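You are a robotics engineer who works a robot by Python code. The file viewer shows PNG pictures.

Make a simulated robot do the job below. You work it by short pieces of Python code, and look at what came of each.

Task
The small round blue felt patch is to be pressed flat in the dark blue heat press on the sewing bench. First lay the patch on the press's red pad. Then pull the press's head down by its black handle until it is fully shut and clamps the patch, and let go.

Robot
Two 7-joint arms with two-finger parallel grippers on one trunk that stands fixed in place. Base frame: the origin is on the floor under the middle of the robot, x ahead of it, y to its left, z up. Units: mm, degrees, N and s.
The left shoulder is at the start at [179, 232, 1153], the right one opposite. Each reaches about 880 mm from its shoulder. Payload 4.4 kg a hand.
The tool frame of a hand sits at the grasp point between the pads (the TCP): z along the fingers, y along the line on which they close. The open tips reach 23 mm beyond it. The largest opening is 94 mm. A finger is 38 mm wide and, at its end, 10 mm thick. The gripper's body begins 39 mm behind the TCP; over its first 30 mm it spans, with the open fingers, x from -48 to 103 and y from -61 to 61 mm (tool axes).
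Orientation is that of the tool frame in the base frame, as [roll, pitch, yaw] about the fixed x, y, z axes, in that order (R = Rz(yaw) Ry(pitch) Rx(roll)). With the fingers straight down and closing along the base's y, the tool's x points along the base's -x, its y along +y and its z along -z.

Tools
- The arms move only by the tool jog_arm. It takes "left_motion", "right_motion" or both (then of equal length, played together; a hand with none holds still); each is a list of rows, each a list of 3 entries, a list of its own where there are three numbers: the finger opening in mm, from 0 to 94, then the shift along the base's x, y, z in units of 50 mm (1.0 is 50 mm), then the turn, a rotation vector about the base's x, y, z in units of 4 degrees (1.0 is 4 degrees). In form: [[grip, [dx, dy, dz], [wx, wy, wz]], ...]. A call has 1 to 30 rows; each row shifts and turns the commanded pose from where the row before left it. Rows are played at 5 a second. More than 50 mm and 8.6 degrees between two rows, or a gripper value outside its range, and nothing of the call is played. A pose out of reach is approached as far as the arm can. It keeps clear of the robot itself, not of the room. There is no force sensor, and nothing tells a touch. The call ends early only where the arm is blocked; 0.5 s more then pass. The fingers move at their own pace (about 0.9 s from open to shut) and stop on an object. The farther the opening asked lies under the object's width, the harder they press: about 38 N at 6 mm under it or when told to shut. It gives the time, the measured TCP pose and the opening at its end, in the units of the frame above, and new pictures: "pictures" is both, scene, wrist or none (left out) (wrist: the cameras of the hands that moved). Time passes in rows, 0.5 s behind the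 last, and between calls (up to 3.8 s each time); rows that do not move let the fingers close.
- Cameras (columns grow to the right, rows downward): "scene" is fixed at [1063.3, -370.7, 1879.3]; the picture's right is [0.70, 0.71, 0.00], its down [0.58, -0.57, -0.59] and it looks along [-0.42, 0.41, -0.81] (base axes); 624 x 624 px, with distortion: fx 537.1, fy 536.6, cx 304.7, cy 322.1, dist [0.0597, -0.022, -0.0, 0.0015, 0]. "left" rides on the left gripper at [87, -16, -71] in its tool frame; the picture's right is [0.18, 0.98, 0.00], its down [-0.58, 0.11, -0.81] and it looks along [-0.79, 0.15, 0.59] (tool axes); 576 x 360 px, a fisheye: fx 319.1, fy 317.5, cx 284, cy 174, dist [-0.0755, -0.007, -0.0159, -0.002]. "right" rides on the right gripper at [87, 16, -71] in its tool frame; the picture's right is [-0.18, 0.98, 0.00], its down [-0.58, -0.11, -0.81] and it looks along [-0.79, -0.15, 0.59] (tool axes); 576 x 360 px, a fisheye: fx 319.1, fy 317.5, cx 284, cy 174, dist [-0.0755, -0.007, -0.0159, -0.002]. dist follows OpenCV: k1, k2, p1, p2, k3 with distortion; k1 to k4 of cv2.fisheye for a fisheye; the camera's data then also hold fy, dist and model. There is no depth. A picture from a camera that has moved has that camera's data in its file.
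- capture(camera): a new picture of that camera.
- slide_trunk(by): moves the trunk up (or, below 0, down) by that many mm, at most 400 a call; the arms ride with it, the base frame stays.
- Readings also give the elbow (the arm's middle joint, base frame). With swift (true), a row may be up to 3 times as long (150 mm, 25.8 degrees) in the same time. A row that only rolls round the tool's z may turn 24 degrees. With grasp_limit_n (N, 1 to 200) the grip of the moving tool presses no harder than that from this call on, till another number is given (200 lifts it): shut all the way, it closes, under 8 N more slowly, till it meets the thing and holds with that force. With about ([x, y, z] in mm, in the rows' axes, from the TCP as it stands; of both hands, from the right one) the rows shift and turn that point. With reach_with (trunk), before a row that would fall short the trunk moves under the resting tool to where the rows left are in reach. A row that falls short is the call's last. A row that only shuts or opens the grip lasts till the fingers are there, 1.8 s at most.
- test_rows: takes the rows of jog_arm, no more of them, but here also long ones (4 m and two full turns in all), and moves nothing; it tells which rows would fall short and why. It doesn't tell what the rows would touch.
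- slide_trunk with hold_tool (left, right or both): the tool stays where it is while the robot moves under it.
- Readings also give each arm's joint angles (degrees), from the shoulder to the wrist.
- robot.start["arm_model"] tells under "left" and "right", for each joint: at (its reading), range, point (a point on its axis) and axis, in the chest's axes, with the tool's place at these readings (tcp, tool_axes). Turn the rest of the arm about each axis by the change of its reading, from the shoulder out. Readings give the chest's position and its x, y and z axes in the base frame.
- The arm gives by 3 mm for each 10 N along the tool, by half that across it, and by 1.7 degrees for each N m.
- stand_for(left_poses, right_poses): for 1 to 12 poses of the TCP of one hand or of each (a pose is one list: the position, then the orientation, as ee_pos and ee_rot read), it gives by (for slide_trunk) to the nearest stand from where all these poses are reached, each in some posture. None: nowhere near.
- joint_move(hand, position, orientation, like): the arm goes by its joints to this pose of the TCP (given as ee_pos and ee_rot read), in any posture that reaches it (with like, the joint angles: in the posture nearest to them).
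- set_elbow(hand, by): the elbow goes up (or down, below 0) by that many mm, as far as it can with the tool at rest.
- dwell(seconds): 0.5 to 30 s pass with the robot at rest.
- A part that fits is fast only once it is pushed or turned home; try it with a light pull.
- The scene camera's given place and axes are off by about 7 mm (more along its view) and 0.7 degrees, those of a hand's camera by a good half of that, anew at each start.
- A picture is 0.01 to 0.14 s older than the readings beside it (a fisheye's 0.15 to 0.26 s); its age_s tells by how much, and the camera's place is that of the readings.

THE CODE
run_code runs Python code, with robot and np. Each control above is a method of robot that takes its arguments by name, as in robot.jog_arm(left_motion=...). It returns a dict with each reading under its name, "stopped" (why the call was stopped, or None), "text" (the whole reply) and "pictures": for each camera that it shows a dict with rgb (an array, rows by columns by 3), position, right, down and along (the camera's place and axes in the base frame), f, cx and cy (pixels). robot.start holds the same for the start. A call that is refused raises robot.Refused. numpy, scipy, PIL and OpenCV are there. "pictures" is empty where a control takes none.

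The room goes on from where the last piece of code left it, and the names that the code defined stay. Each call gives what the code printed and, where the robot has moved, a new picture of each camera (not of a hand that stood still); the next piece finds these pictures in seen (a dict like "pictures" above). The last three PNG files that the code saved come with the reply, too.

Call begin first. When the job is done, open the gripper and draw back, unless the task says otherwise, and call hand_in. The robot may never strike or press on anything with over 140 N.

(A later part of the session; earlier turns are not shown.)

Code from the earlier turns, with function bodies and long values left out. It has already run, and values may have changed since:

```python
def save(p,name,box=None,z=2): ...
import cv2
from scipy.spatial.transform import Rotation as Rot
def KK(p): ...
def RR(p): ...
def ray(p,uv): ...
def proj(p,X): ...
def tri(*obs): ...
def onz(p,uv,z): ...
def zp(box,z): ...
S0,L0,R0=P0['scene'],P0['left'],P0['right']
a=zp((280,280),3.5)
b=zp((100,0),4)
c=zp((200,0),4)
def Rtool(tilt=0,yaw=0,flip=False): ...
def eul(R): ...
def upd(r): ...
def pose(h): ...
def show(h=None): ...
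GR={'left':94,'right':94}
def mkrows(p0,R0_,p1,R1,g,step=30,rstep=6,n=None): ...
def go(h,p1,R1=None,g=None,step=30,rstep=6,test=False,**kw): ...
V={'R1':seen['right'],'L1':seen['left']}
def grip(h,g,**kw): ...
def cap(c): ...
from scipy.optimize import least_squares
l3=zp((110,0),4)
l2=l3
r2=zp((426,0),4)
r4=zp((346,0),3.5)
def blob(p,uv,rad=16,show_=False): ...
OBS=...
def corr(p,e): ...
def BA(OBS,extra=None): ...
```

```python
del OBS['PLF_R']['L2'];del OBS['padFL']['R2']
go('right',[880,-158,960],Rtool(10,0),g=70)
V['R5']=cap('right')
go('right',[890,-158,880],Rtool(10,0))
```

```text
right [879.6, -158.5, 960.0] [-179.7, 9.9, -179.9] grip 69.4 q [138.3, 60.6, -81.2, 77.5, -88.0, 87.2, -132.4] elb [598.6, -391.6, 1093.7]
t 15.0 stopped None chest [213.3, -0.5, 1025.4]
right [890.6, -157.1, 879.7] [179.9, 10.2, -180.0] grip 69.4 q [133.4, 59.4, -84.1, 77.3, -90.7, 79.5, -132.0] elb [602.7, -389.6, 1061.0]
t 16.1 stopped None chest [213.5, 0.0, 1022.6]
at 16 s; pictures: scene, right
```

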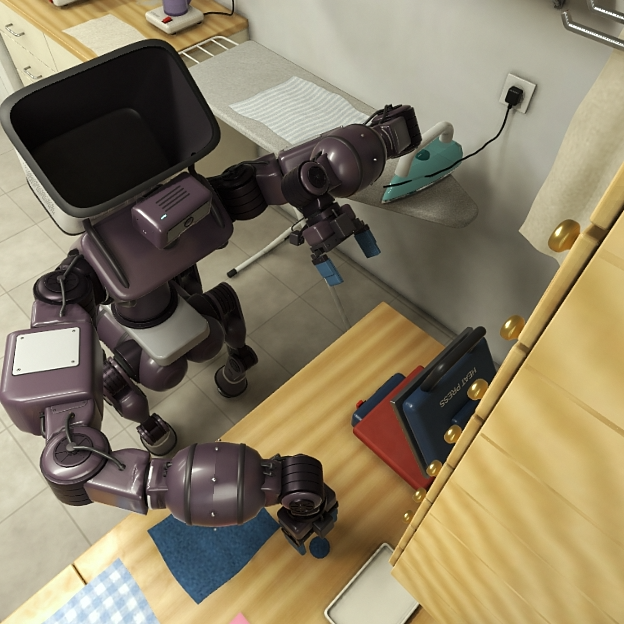

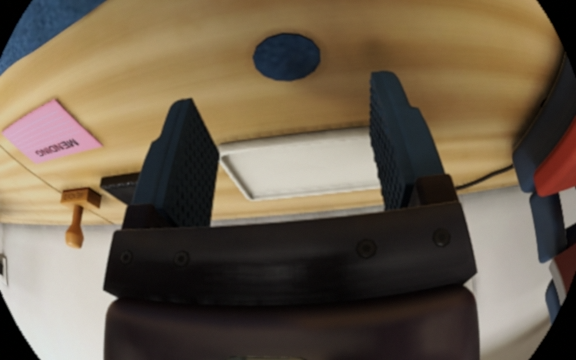

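```python
V['R6']=seen['right'];V['S6']=seen['scene']
go('right',[890,-158,850],Rtool(10,0))
V['R7']=cap('right')
go('right',[912,-158,850],Rtool(10,0))
V['R8']=cap('right');V['S8']=cap('scene')
save(V['R7'],'a.png',(200,40,380,170),6)
save(V['R8'],'b.png',(140,0,440,220),4)
save(V['S8'],'c.png',(260,470,370,590),8)
```

```text
right [889.2, -160.6, 850.5] [179.9, 10.1, -180.0] grip 69.4 q [130.9, 59.1, -84.5, 77.5, -92.0, 77.1, -131.6] elb [604.6, -392.3, 1042.3]
t 16.8 stopped None chest [213.0, -0.2, 1022.9]
right [911.7, -154.9, 851.0] [179.8, 9.8, -179.8] grip 69.4 q [131.0, 55.5, -84.1, 70.2, -91.3, 77.7, -135.5] elb [613.7, -369.2, 1035.6]
t 18.3 stopped None chest [213.4, 0.0, 1022.7]
at 18 s; pictures: scene, right, a.png, b.png, c.png
```

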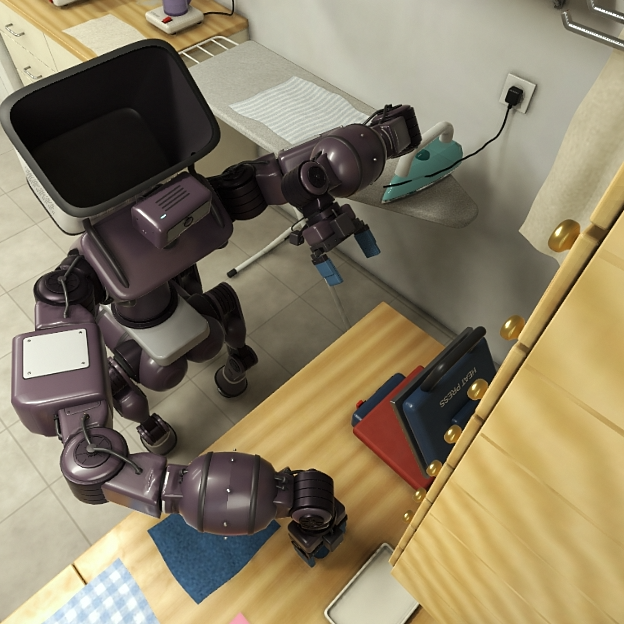

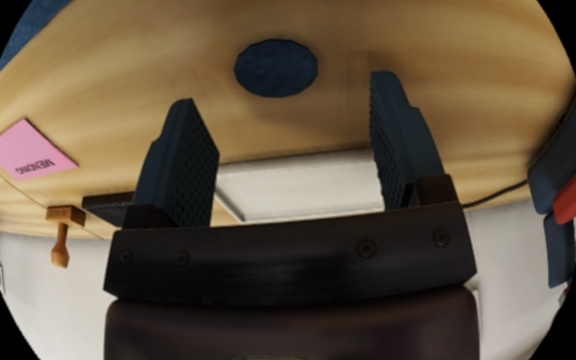

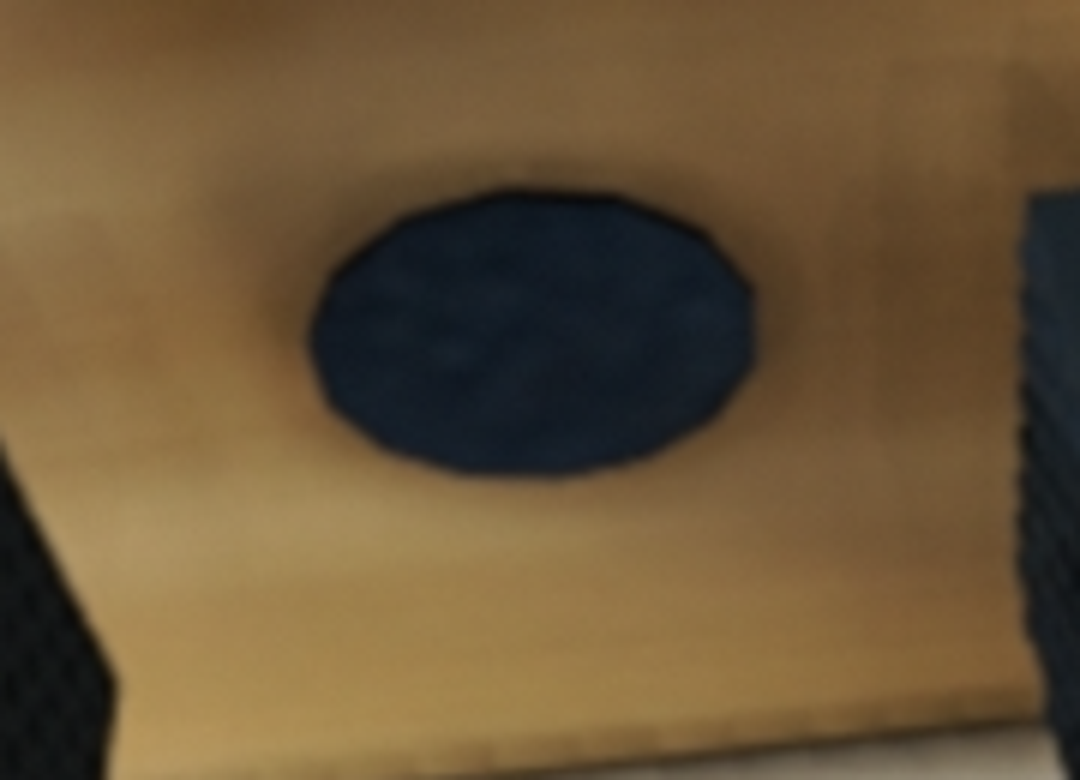

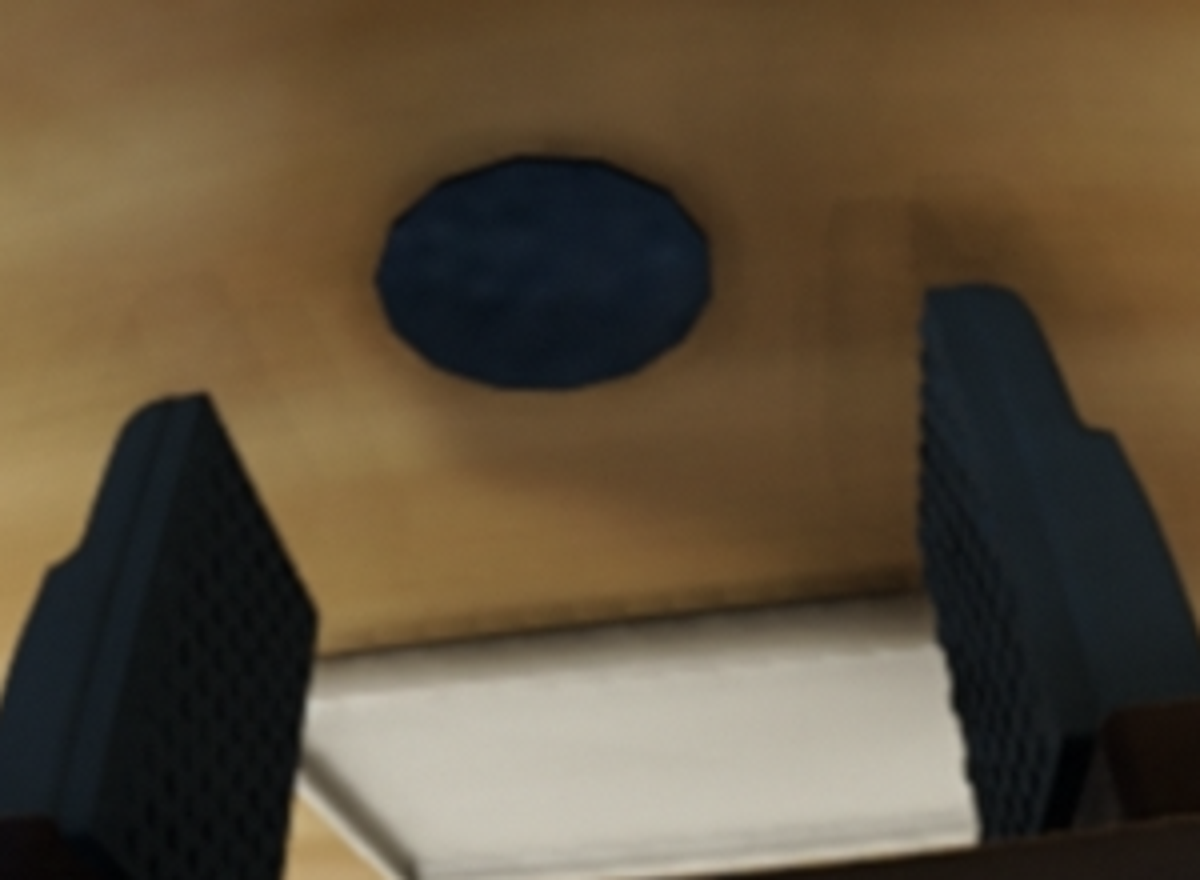

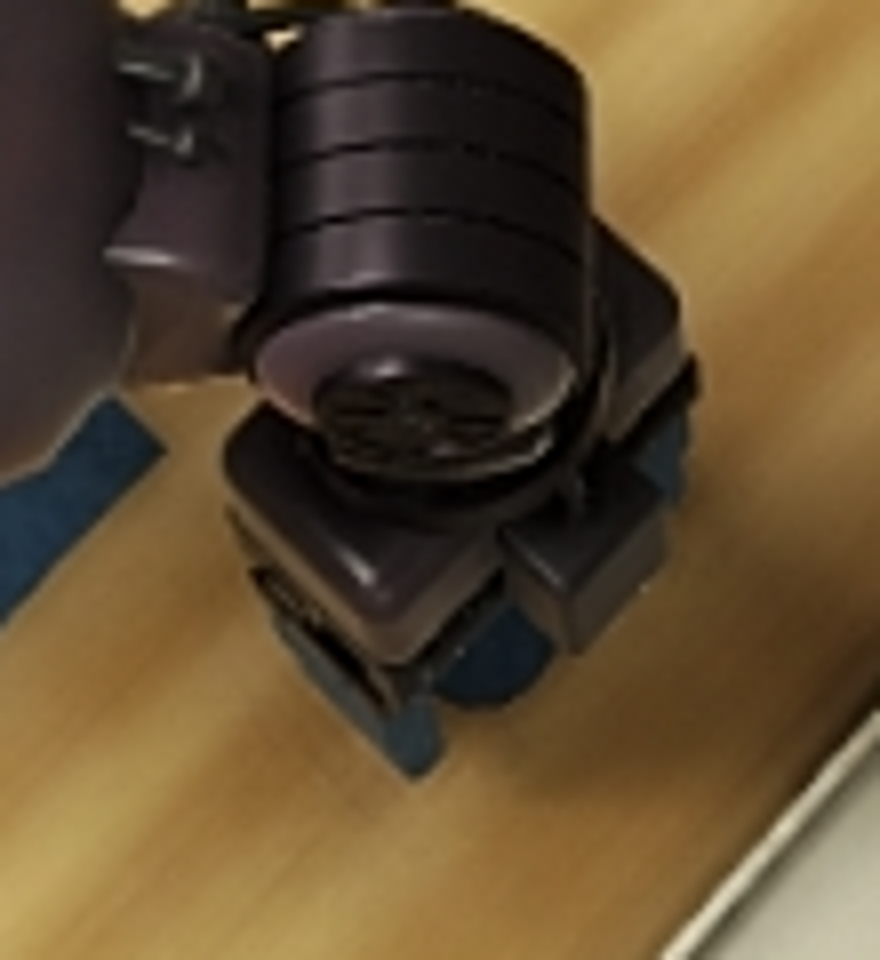

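```python
from scipy import ndimage as ndi
def outline(p,uv,rad):
    im=p['rgb'].astype(float);sc=(im[...,2]-im[...,0]);
    g=im[...,0]
    pts=[]
    for t in np.linspace(0,2*np.pi,48,endpoint=False):
        rr=np.arange(0,rad,.25);xs=uv[0]+rr*np.cos(t);ys=uv[1]+rr*np.sin(t)
        if ys.min()<0: continue
        v=ndi.map_coordinates(g,[ys,xs],order=1);d=ndi.gaussian_filter1d(v,3,order=1);i=np.argmax(d)
        pts.append((xs[i],ys[i]))
    return np.array(pts)
E,X=BA(OBS)
OL={}
for k,rad in(('R5',26),('R6',40),('R7',46),('R8',50)):
    uv=proj(corr(V[k],E[2]),[914,-158,800])[0];OL[k]=outline(V[k],uv,rad);print(k,uv,OL[k].mean(0),len(OL[k]))
def rays(p,uvs):
    n=cv2.fisheye.undistortPoints(np.array(uvs,float).reshape(-1,1,2),KK(p),np.array(p['dist'],float)).reshape(-1,2)
    return np.c_[n,np.ones(len(n))]@RR(p).T
def f(x,e):
    res=[]
    for k in OL:
        p=corr(V[k],e);d=rays(p,OL[k]);P=p['position']+d*((x[2]-p['position'][2])/d[:,2])[:,None]
        res.append(np.hypot(P[:,0]-x[0],P[:,1]-x[1])-x[3])
    return np.concatenate(res)
for e in(np.zeros(6),E[2]):
    r=least_squares(f,[914,-158,800,20],args=(e,),loss='soft_l1',f_scale=.5);print(r.x,np.std(r.fun))
p,R=pose('right')
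for e in(np.zeros(6),E[2]):
    print(proj(corr(V['R8'],e),[p+R@np.array(t) for t in([19,-34.7,23],[-19,-34.7,23],[19,34.7,23])]).tolist())
print(V['R8']['position'],(V['R8']['position']-p)@R)
```

```text
PLF_R [ 877.6   33.9 1082.8] {'S0': 0.5, 'L0': 0.2, 'L3': 1.0, 'R2': 0.8, 'R4': 0.2}
PLF_L [ 876.7  251.4 1082.5] {'S0': 0.1, 'L0': 0.7, 'L2': 1.2, 'L3': 0.8, 'R4': 0.7}
PLB_R [982.   35.1 937.3] {'L0': 0.7, 'R2': 0.3, 'R4': 0.1, 'R0': 0.3}
PLB_L [981.8 252.7 937. ] {'L0': 0.7, 'L2': 0.8, 'R2': 0.3, 'R4': 0.1}
padBL [990.6 251.7 880. ] {'L0': 0.4, 'L2': 0.9, 'R2': 0.1, 'R4': 0.3}
padFL [816.  251.8 877.8] {'L0': 0.7, 'L2': 0.6, 'R4': 0.4, 'S0': 1.5}
padFR [814.1  36.5 879.2] {'L0': 1.0, 'L2': 0.4, 'S0': 0.3, 'R0': 2.0}
HR [ 914.9   91.9 1171.3] {'L3': 0.4, 'R2': 2.0, 'R4': 1.2, 'S0': 1.3}
HL [ 915.4  196.5 1169.1] {'L3': 0.4, 'R4': 0.5, 'S0': 1.6}
patch [ 914.1 -157.6  796.9] {'S0': 0.4, 'R0': 0.2, 'R1': 1.2, 'L2': 0.6}
bc [607.6 387.6 792.6] {'S0': 0.1, 'L0': 1.3, 'R0': 1.2, 'L1': 2.0, 'R1': 1.6}
c1 [ 668.9 -177.3  798.9] {'S0': 0.2, 'L0': 0.6, 'R0': 0.3, 'R1': 0.2, 'L1': 1.4}
c2 [ 835.2 -185.1  801.1] {'S0': 0.2, 'L0': 0.8, 'R0': 0.9, 'R1': 0.8, 'L1': 2.2}
[[7.98, -0.69, -5.73, -0.01, 0.46, -0.44], [0.97, -0.28, -1.04, -0.27, 0.23, 0.15], [0.53, -0.56, -3.33, -0.36, 0.44, -0.2]]
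R5 [284.7   2.6] [284.9  15.4] 25
R6 [283.6  57.3] [284.7  56.9] 48
R7 [289.2  94.5] [288.9  94.9] 48
R8 [274.7  64.8] [275.1  66.6] 48
[ 913.8 -159.2  802.5   19.2] 1.134779796780812
[ 912.7 -157.4  803.3   19.5] 1.071726205809463
[[191.53635989346657, 91.37210310678435], [221.9241819272818, 151.9909754181143], [372.1790210763647, 64.51108567954125]]
[[190.4237035117426, 92.51868676130103], [219.84038575244008, 151.42455407350494], [366.8024332967918, 67.01114890141136]]
[ 814.7 -140.5  907.6] [ 85.9  15.  -72.2]
at 18 s; pictures: none, as the robot has not moved
```

```python
def dwell(t=0.5,h=None):
    r=upd(robot.dwell(seconds=t)); show(h); return r
def jog(h,d,n=1,g=None,w=(0,0,0),**kw):
    if g is not None: GR[h]=g
    rows=[[float(GR[h]),[float(x)/n/50 for x in d],[float(x)/n/4 for x in w]] for _ in range(n)]
    r=upd(robot.jog_arm(**{h+'_motion':rows},**kw)); show(h); return r
dwell(1,'right');dwell(1,'right')
go('right',[913,-158,841],Rtool(0,0),g=58,step=10,rstep=3)
dwell(1,'right')
V['R9']=cap('right')
def patchfit(p,guess,z=802.5,rad=60):
    p=corr(p,E[2]);uv=proj(p,guess)[0];o=outline(p,uv,rad);d=rays(p,o);P=p['position']+d*((z-p['position'][2])/d[:,2])[:,None]
    r=least_squares(lambda x:np.hypot(P[:,0]-x[0],P[:,1]-x[1])-x[2],[guess[0],guess[1],19],loss='cauchy',f_scale=.5);return r.x
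print(patchfit(V['R9'],[913,-158,802.5],rad=55))
save(V['R9'],'b.png',(140,0,440,220),4)
```

```text
right [911.8, -155.0, 850.9] [180.0, 9.8, -179.9] grip 69.4 q [131.0, 55.5, -84.1, 70.2, -91.3, 77.7, -135.5] elb [613.7, -369.2, 1035.6]
t 19.3 stopped None chest [213.4, -0.1, 1022.7]
right [911.8, -155.1, 850.9] [180.0, 9.8, -179.9] grip 69.4 q [131.0, 55.5, -84.1, 70.2, -91.3, 77.7, -135.5] elb [613.7, -369.2, 1035.6]
t 20.3 stopped None chest [213.4, -0.1, 1022.7]
right [914.5, -159.8, 839.2] [179.9, 0.0, -179.9] grip 58.5 q [130.2, 51.4, -83.4, 60.6, -85.0, 84.9, -142.1] elb [620.5, -346.8, 1028.2]
t 22.0 stopped None chest [213.4, -0.2, 1022.7]
right [914.4, -159.7, 839.2] [179.9, 0.0, -179.9] grip 58.5 q [130.2, 51.4, -83.4, 60.6, -85.0, 84.9, -142.1] elb [620.5, -346.8, 1028.2]
t 23.0 stopped None chest [213.4, -0.1, 1022.7]
[ 914.6 -157.5   19.5]
at 23 s; pictures: scene, right, b.png
```

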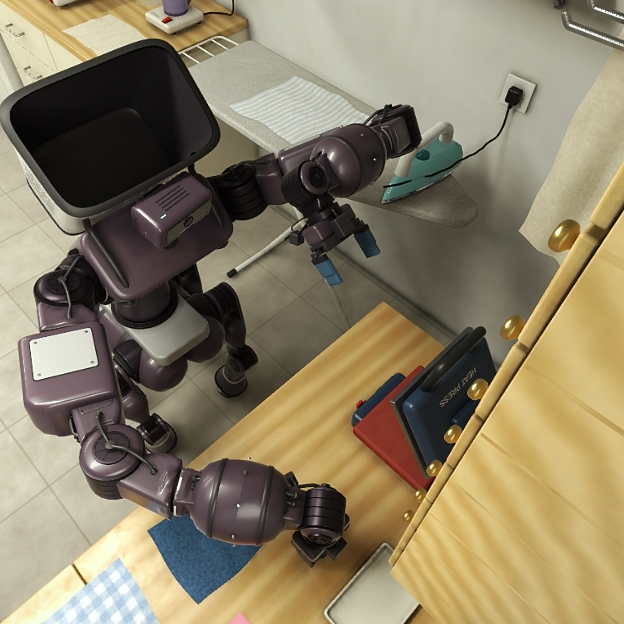

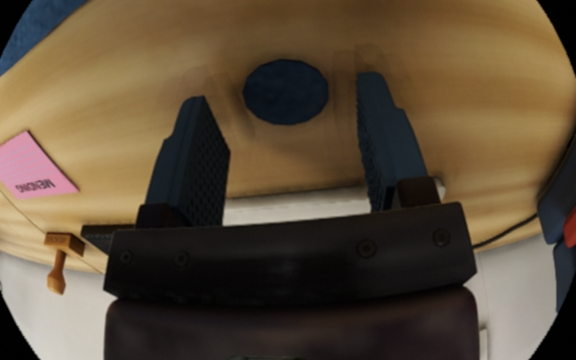

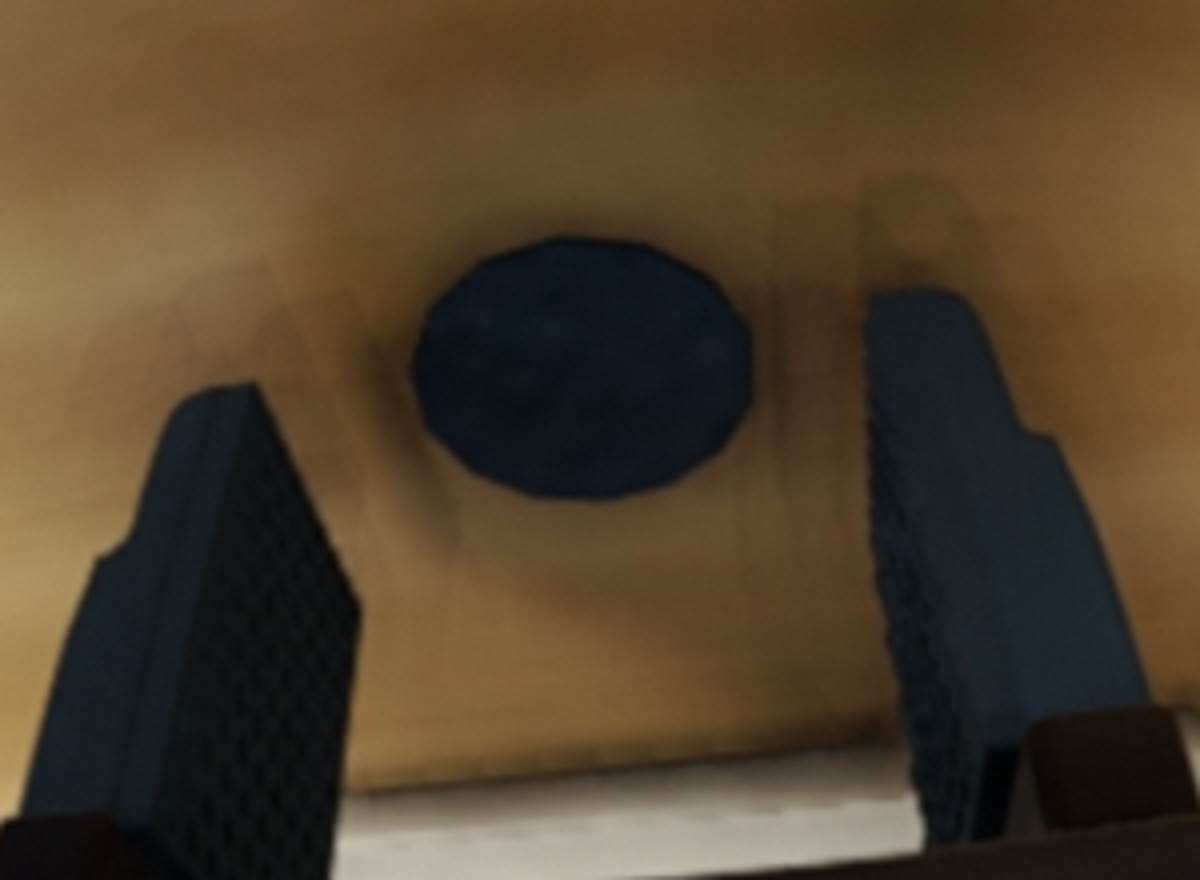

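```python
jog('right',[0,1.5,-9],n=3,g=52)
for i in range(3): jog('right',[0,0,-2])
V['R10']=cap('right')
save(V['R10'],'b.png',(160,30,410,200),5)
```

```text
right [913.6, -159.1, 830.7] [179.9, 0.1, -179.9] grip 52.3 q [129.6, 51.0, -83.5, 60.3, -85.3, 84.2, -142.1] elb [622.5, -346.1, 1024.2]
t 24.2 stopped None chest [213.3, -0.1, 1022.7]
right [913.4, -158.4, 828.7] [179.9, 0.0, -179.9] grip 52.3 q [129.4, 50.9, -83.5, 60.3, -85.3, 84.0, -142.1] elb [620.6, -344.4, 1023.8]
t 24.9 stopped None chest [213.4, -0.1, 1022.7]
right [913.3, -158.6, 826.8] [179.9, 0.0, -179.9] grip 52.3 q [129.2, 50.9, -83.6, 60.2, -85.4, 83.9, -142.1] elb [623.9, -347.6, 1023.4]
t 25.6 stopped None chest [213.4, -0.1, 1022.7]
right [912.7, -159.2, 825.7] [179.9, 0.0, -179.9] grip 52.3 q [129.1, 50.8, -83.6, 60.2, -85.5, 83.7, -142.2] elb [622.7, -346.0, 1023.1]
t 26.1 stopped None chest [213.5, -0.1, 1022.7]
at 26 s; pictures: scene, right, b.png
```

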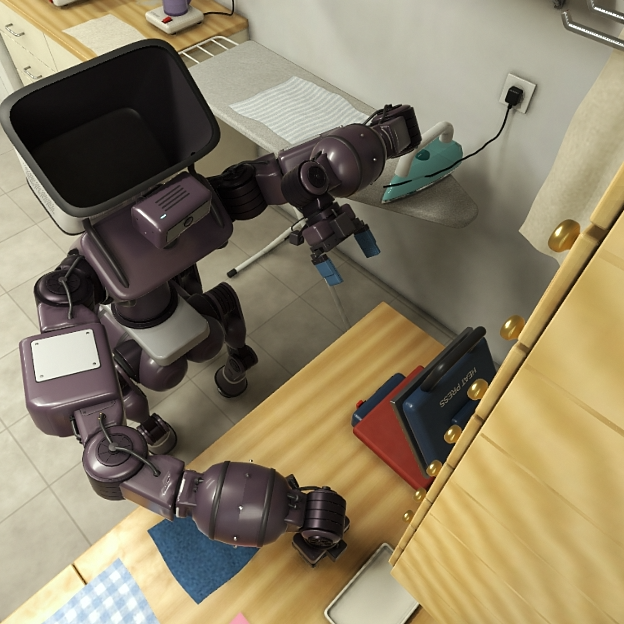

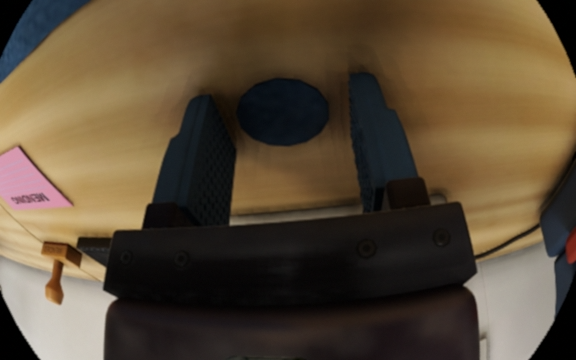

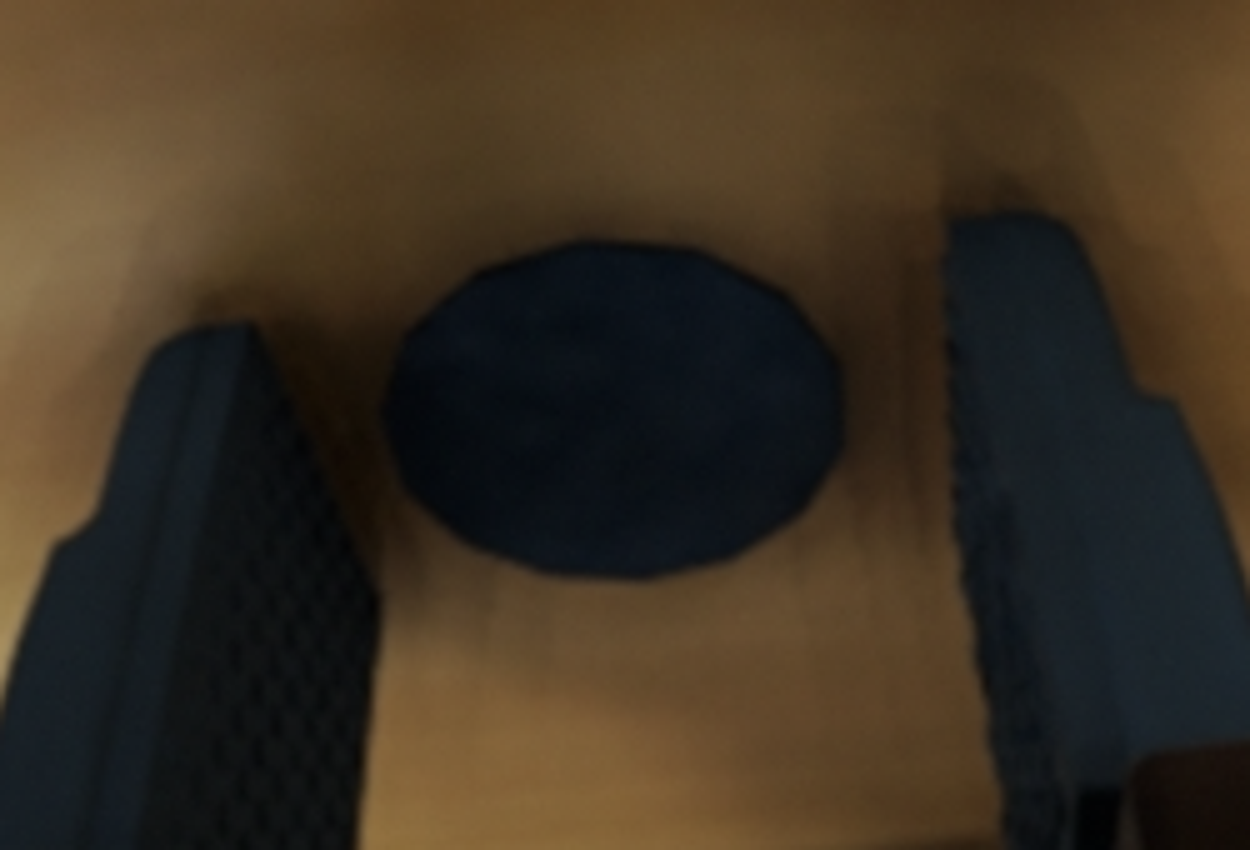

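```python
dwell(.5,'right')
for i in range(3):
    jog('right',[0,0,-1.5]); dwell(.5,'right')
V['R11']=cap('right')
save(V['R11'],'b.png',(160,30,410,200),5)
```

```text
right [912.7, -159.1, 825.9] [179.9, 0.0, -179.9] grip 52.3 q [129.1, 50.8, -83.6, 60.2, -85.5, 83.7, -142.2] elb [622.7, -346.0, 1023.1]
t 26.6 stopped None chest [213.4, -0.1, 1022.7]
right [913.4, -158.6, 823.7] [179.9, 0.0, -179.9] grip 52.3 q [129.0, 50.8, -83.6, 60.2, -85.5, 83.6, -142.2] elb [622.7, -346.0, 1023.1]
t 27.1 stopped None chest [213.5, -0.1, 1022.7]
right [913.4, -158.6, 823.5] [179.9, 0.0, -179.9] grip 52.3 q [129.0, 50.8, -83.6, 60.2, -85.5, 83.6, -142.2] elb [622.7, -346.0, 1023.1]
t 27.6 stopped None chest [213.4, -0.1, 1022.7]
right [913.4, -158.5, 823.4] [179.9, 0.1, -179.9] grip 52.3 q [129.0, 50.8, -83.6, 60.2, -85.5, 83.6, -142.2] elb [622.7, -346.0, 1023.1]
t 27.9 stopped None chest [213.3, -0.1, 1022.7]
right [913.4, -158.5, 823.3] [180.0, 0.0, -179.9] grip 52.3 q [129.0, 50.7, -83.6, 60.1, -85.6, 83.6, -142.2] elb [622.7, -346.0, 1023.1]
t 28.4 stopped None chest [213.2, 0.0, 1022.8]
right [913.4, -158.5, 823.3] [180.0, 0.0, -179.9] grip 52.3 q [128.9, 50.6, -83.6, 60.0, -85.6, 83.6, -142.2] elb [623.5, -346.6, 1019.4]
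t 28.9 stopped None chest [214.3, -0.1, 1021.2]
right [913.4, -158.5, 823.3] [180.0, 0.0, -179.9] grip 52.3 q [128.9, 50.6, -83.6, 59.9, -85.6, 83.6, -142.3] elb [619.6, -341.4, 1017.1]
t 29.4 stopped None chest [214.3, -0.1, 1021.2]
at 29 s; pictures: scene, b.png
```

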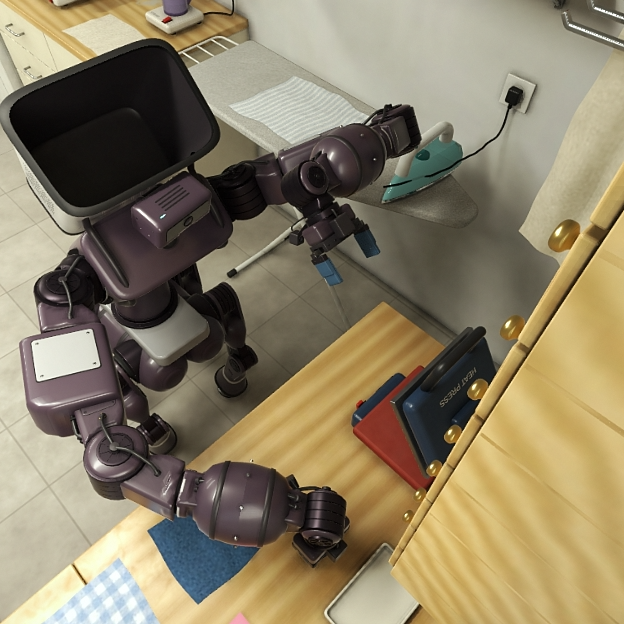

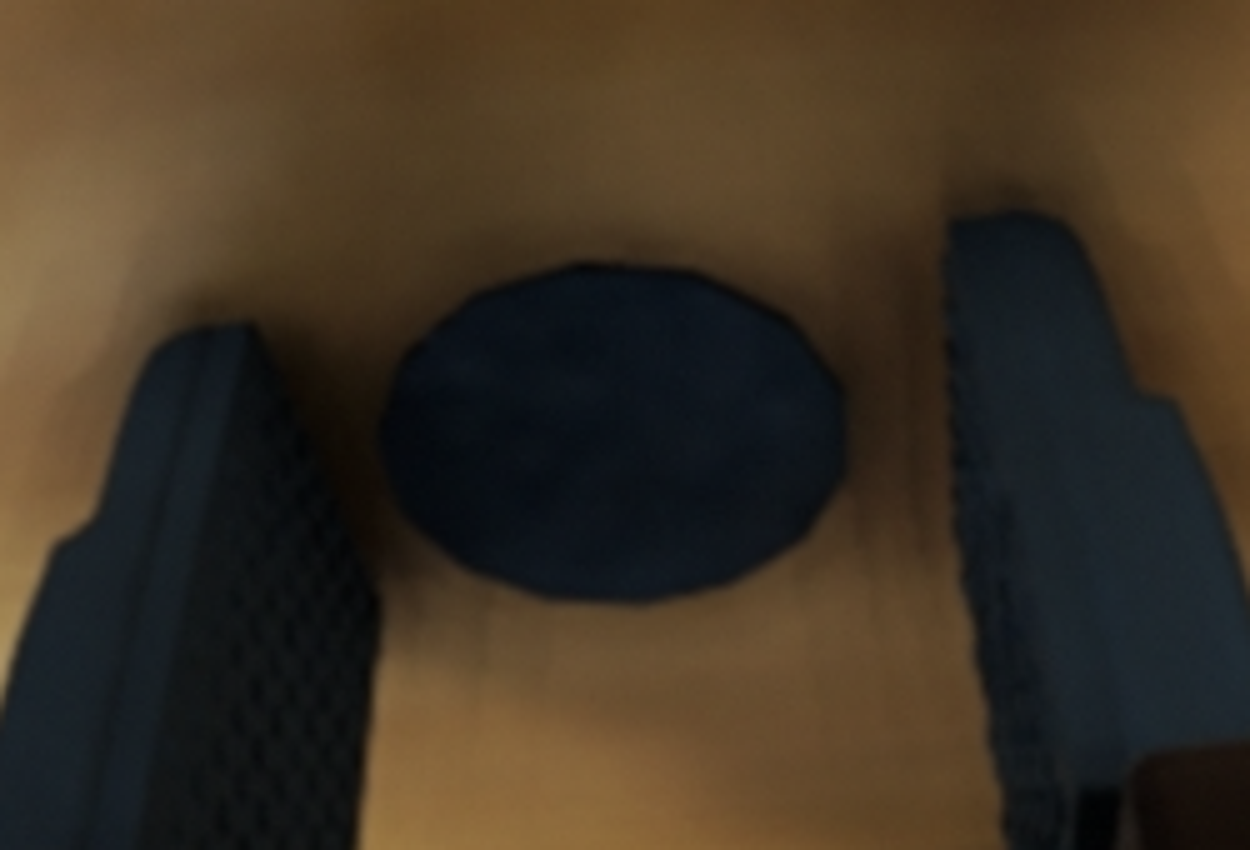

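```python
jog('right',[0,0,1.7]); dwell(.5,'right')
for g in (46,42,38,34,30):
    jog('right',[0,0,0],g=g,grasp_limit_n=15)
dwell(.5,'right')
V['R12']=cap('right')
save(V['R12'],'b.png',(160,30,410,200),5)
```

```text
right [913.4, -158.5, 823.3] [180.0, 0.0, -179.9] grip 52.3 q [129.0, 50.7, -83.6, 60.1, -85.6, 83.7, -142.2] elb [624.3, -342.7, 1020.4]
t 29.8 stopped None chest [214.7, -0.2, 1020.9]
right [913.4, -158.5, 823.3] [180.0, 0.0, -179.9] grip 52.3 q [129.0, 50.7, -83.6, 60.1, -85.6, 83.6, -142.2] elb [623.5, -342.5, 1019.5]
t 30.3 stopped None chest [214.7, -0.2, 1021.0]
right [913.3, -158.4, 823.3] [180.0, 0.0, -179.9] grip 47.3 q [129.0, 50.7, -83.6, 60.1, -85.6, 83.7, -142.2] elb [623.5, -342.5, 1019.5]
t 31.1 stopped None chest [214.6, -0.2, 1021.0]
right [913.3, -158.5, 823.3] [180.0, 0.0, -179.9] grip 43.3 q [129.0, 50.7, -83.6, 60.1, -85.6, 83.7, -142.2] elb [623.5, -342.5, 1019.5]
t 31.5 stopped None chest [214.6, -0.2, 1021.1]
right [913.2, -158.4, 823.3] [180.0, 0.0, -179.9] grip 39.1 q [129.0, 50.7, -83.6, 60.1, -85.6, 83.7, -142.2] elb [623.5, -342.5, 1019.5]
t 32.0 stopped None chest [214.6, -0.2, 1021.0]
right [913.1, -158.5, 823.3] [180.0, 0.0, -179.9] grip 38.7 q [129.0, 50.7, -83.6, 60.1, -85.6, 83.7, -142.2] elb [623.5, -342.5, 1019.5]
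t 32.4 stopped None chest [214.6, -0.2, 1021.0]
right [913.1, -158.4, 823.3] [180.0, 0.0, -179.9] grip 38.6 q [129.0, 50.7, -83.6, 60.1, -85.6, 83.7, -142.2] elb [623.5, -342.5, 1019.5]
t 32.8 stopped None chest [214.6, -0.2, 1021.0]
right [913.1, -158.4, 823.3] [180.0, 0.0, -179.9] grip 38.6 q [129.0, 50.7, -83.6, 60.2, -85.6, 83.7, -142.1] elb [623.5, -342.5, 1019.5]
t 33.3 stopped None chest [214.6, -0.2, 1021.0]
at 33 s; pictures: scene, right, b.png
```

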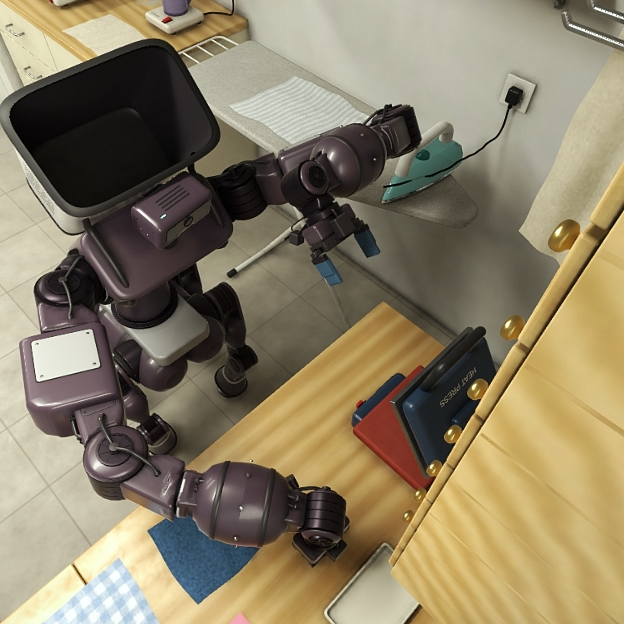

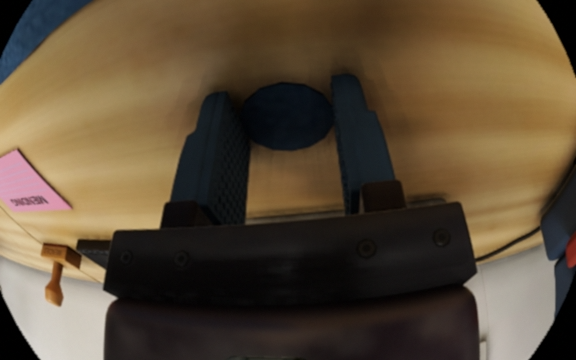

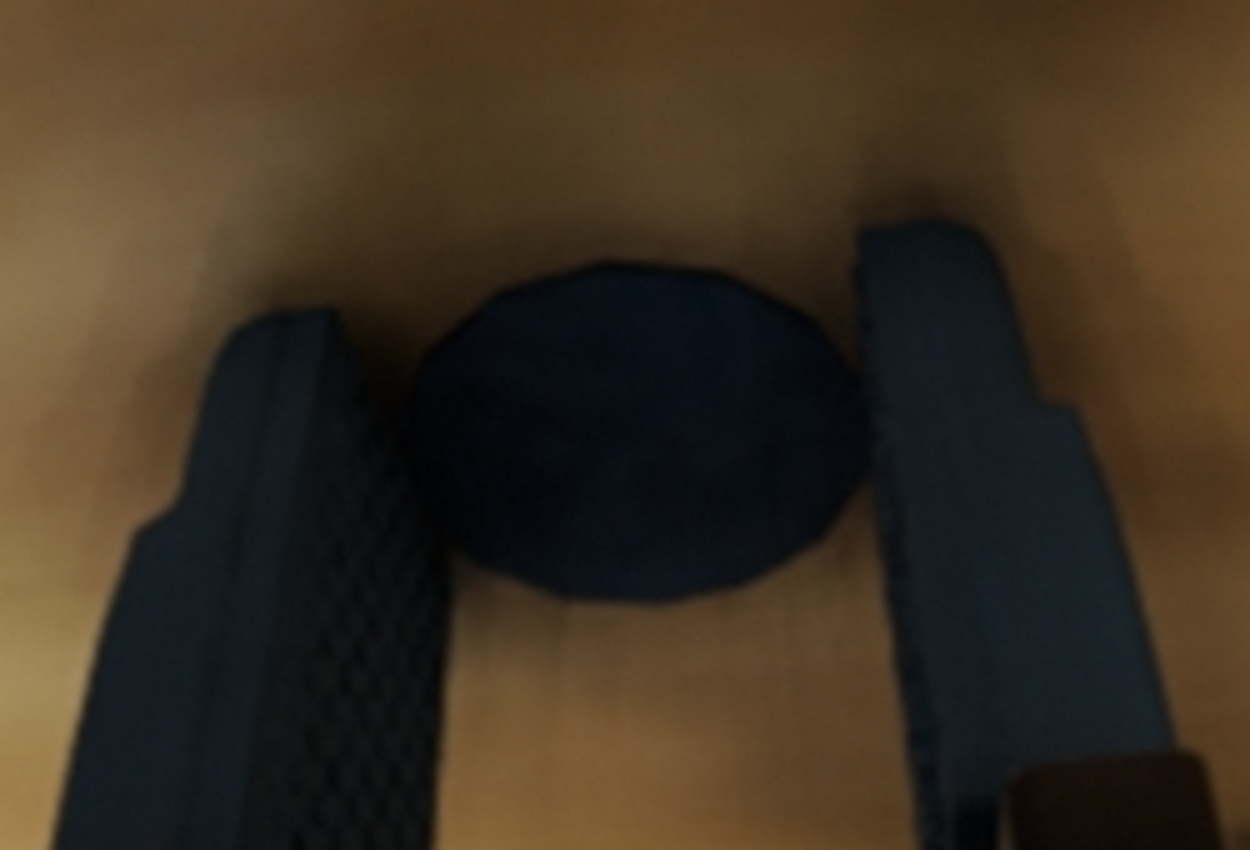

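```python
jog('right',[0,0,16],n=8)
dwell(.5,'right')
V['R13']=cap('right')
save(V['R13'],'b.png',(160,30,410,200),5)
```

```text
right [913.0, -157.7, 839.6] [180.0, 0.0, -179.9] grip 38.6 q [130.1, 51.1, -83.2, 60.4, -85.3, 85.0, -142.1] elb [622.7, -344.6, 1027.5]
t 35.2 stopped None chest [214.7, -0.2, 1021.0]
right [913.1, -157.8, 839.4] [180.0, 0.0, -179.9] grip 38.6 q [130.1, 51.1, -83.2, 60.4, -85.3, 85.0, -142.1] elb [622.7, -344.6, 1027.5]
t 35.7 stopped None chest [214.8, -0.2, 1021.0]
at 36 s; pictures: scene, right, b.png
```

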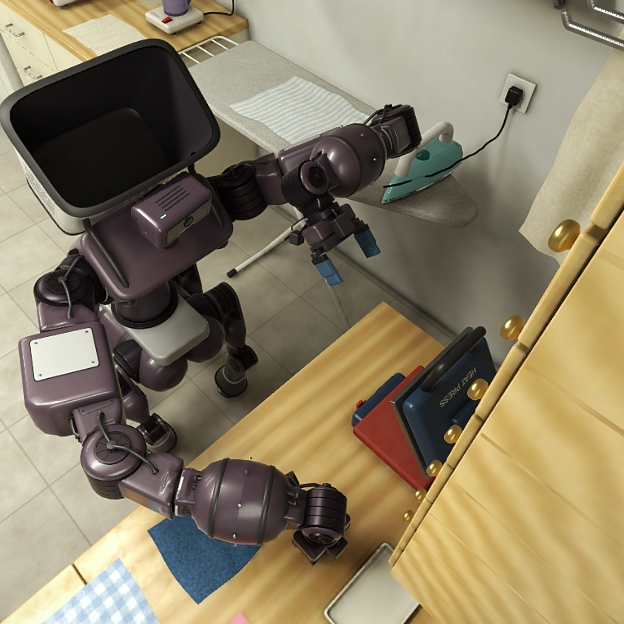

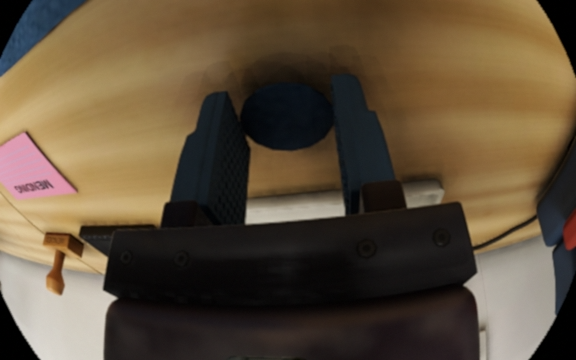

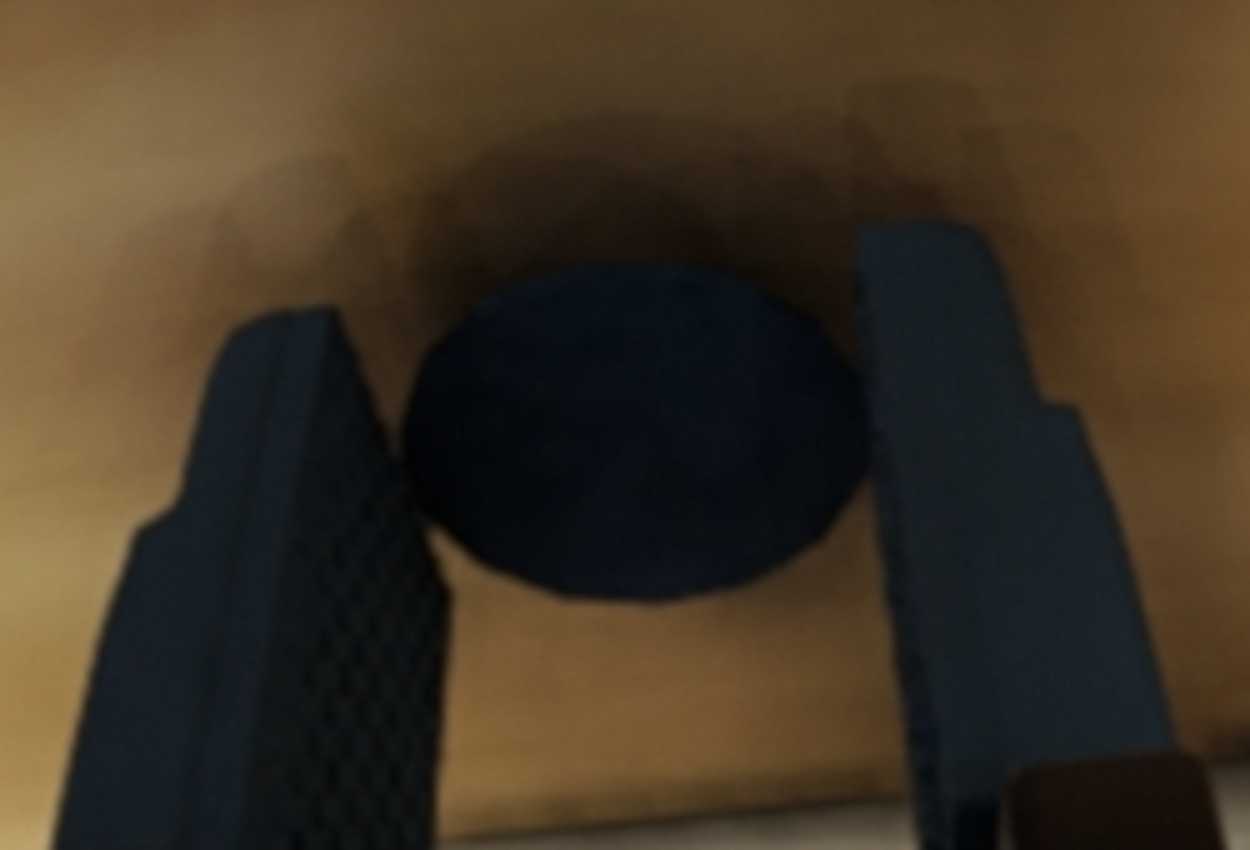

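```python
Sc=corr(S0,E[0])
print('wall foot',onz(Sc,(400,315),0),onz(Sc,(300,222),0))
print('iron tip',tri((Sc,(386,199)),(corr(V['L1'],E[1]),(515,25))))
def path(h,wps,step=30,rstep=6):
    p,R=pose(h);rows=[]
    for q,Q in wps:
        rows+=mkrows(p,R,q,Q,GR[h],step,rstep);p,R=np.array(q,float),Q
    return rows
for yaw in (0,15):
    wps=[([890,-158,940],Rtool(10,0)),([835,-60,945],Rtool(30,yaw)),([835,135,945],Rtool(30,yaw)),([878,140,909],Rtool(30,yaw))]
    print(robot.test_rows(right_motion=path('right',wps,50,8))['text'])
go('left',[610,290,1090],Rtool(25,-15),test=True)
```

```text
wall foot [373.2 930.    0. ] [-346.4 1018.9    0. ]
iron tip (array([411.4, 610. , 872.1]), array([2.2, 2.2]))
every row is in reach
every row is in reach
every row is in reach
at 36 s; pictures: scene
```

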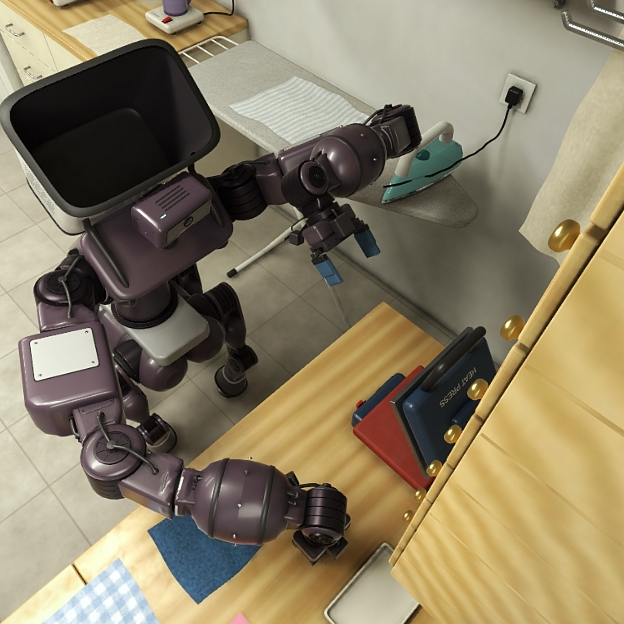

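```python
go('left',[660,310,1130],Rtool(20,-20))
go('right',[890,-158,940],Rtool(10,0),step=15,rstep=3)
go('right',[835,-70,945],Rtool(30,8),step=15,rstep=3)
```

```text
left [659.8, 310.0, 1130.3] [-179.9, 20.0, 160.3] grip 94.0 q [148.6, 101.0, -67.2, 115.7, -72.3, 96.0, -148.4] elb [405.8, 564.7, 1133.3]
t 37.4 stopped None chest [212.2, -0.1, 1023.1]
right [889.4, -157.6, 939.7] [-180.0, 9.7, -179.9] grip 38.6 q [137.8, 59.6, -82.6, 75.7, -88.0, 85.1, -133.4] elb [600.1, -387.2, 1081.2]
t 40.0 stopped None chest [214.1, -0.4, 1022.8]
right [835.7, -70.9, 945.2] [-179.9, 30.3, -172.0] grip 38.6 q [139.1, 60.5, -83.6, 98.8, -107.0, 73.8, -115.1] elb [600.0, -389.7, 1091.5]
t 42.1 stopped None chest [213.5, 0.2, 1022.5]
at 42 s; pictures: scene, right, left
```

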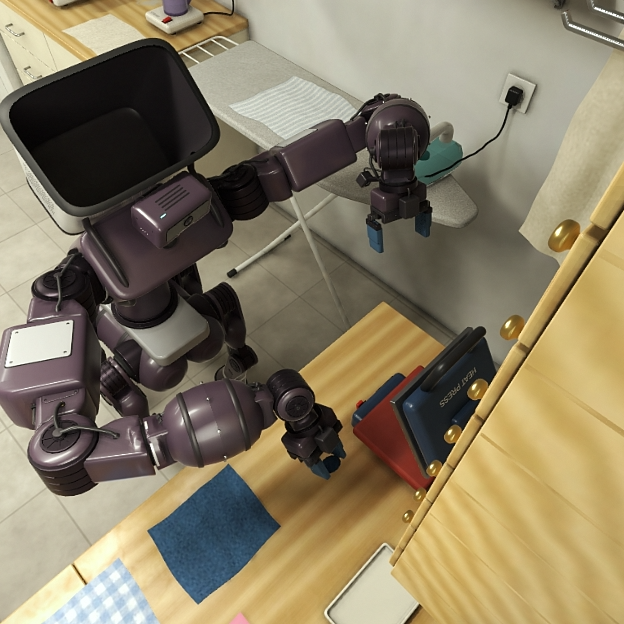

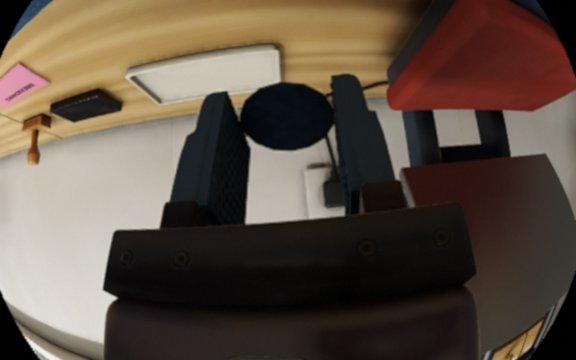

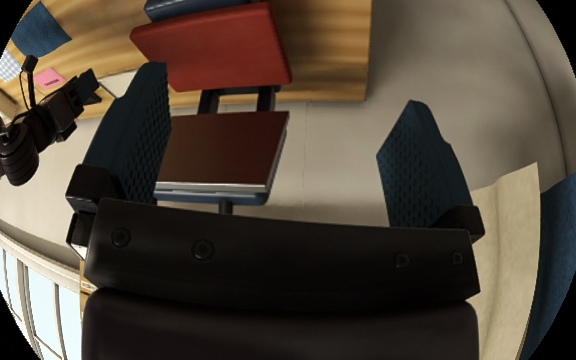

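```python
V['R14']=seen['right'];V['L4']=seen['left']
go('right',[835,140,945],Rtool(30,8),step=15,rstep=3)
dwell(.5,'right')
V['R15']=cap('right');V['L5']=cap('left');V['S15']=cap('scene')
save(V['S15'],'a.png',(280,280,520,520),4)
save(V['L5'],'b.png',(60,0,360,240),4)
```

```text
right [835.8, 142.1, 944.6] [-179.9, 30.3, -172.0] grip 38.6 q [143.1, 30.0, -83.7, 73.9, -108.0, 77.4, -110.0] elb [635.8, -196.0, 1085.7]
t 45.6 stopped None chest [212.8, -0.2, 1024.9]
right [835.8, 141.9, 944.6] [-179.9, 30.3, -172.0] grip 38.6 q [143.1, 30.1, -83.7, 73.9, -108.0, 77.4, -110.0] elb [635.8, -196.0, 1085.7]
t 46.1 stopped None chest [212.7, -0.1, 1024.9]
at 46 s; pictures: scene, right, a.png, b.png
```

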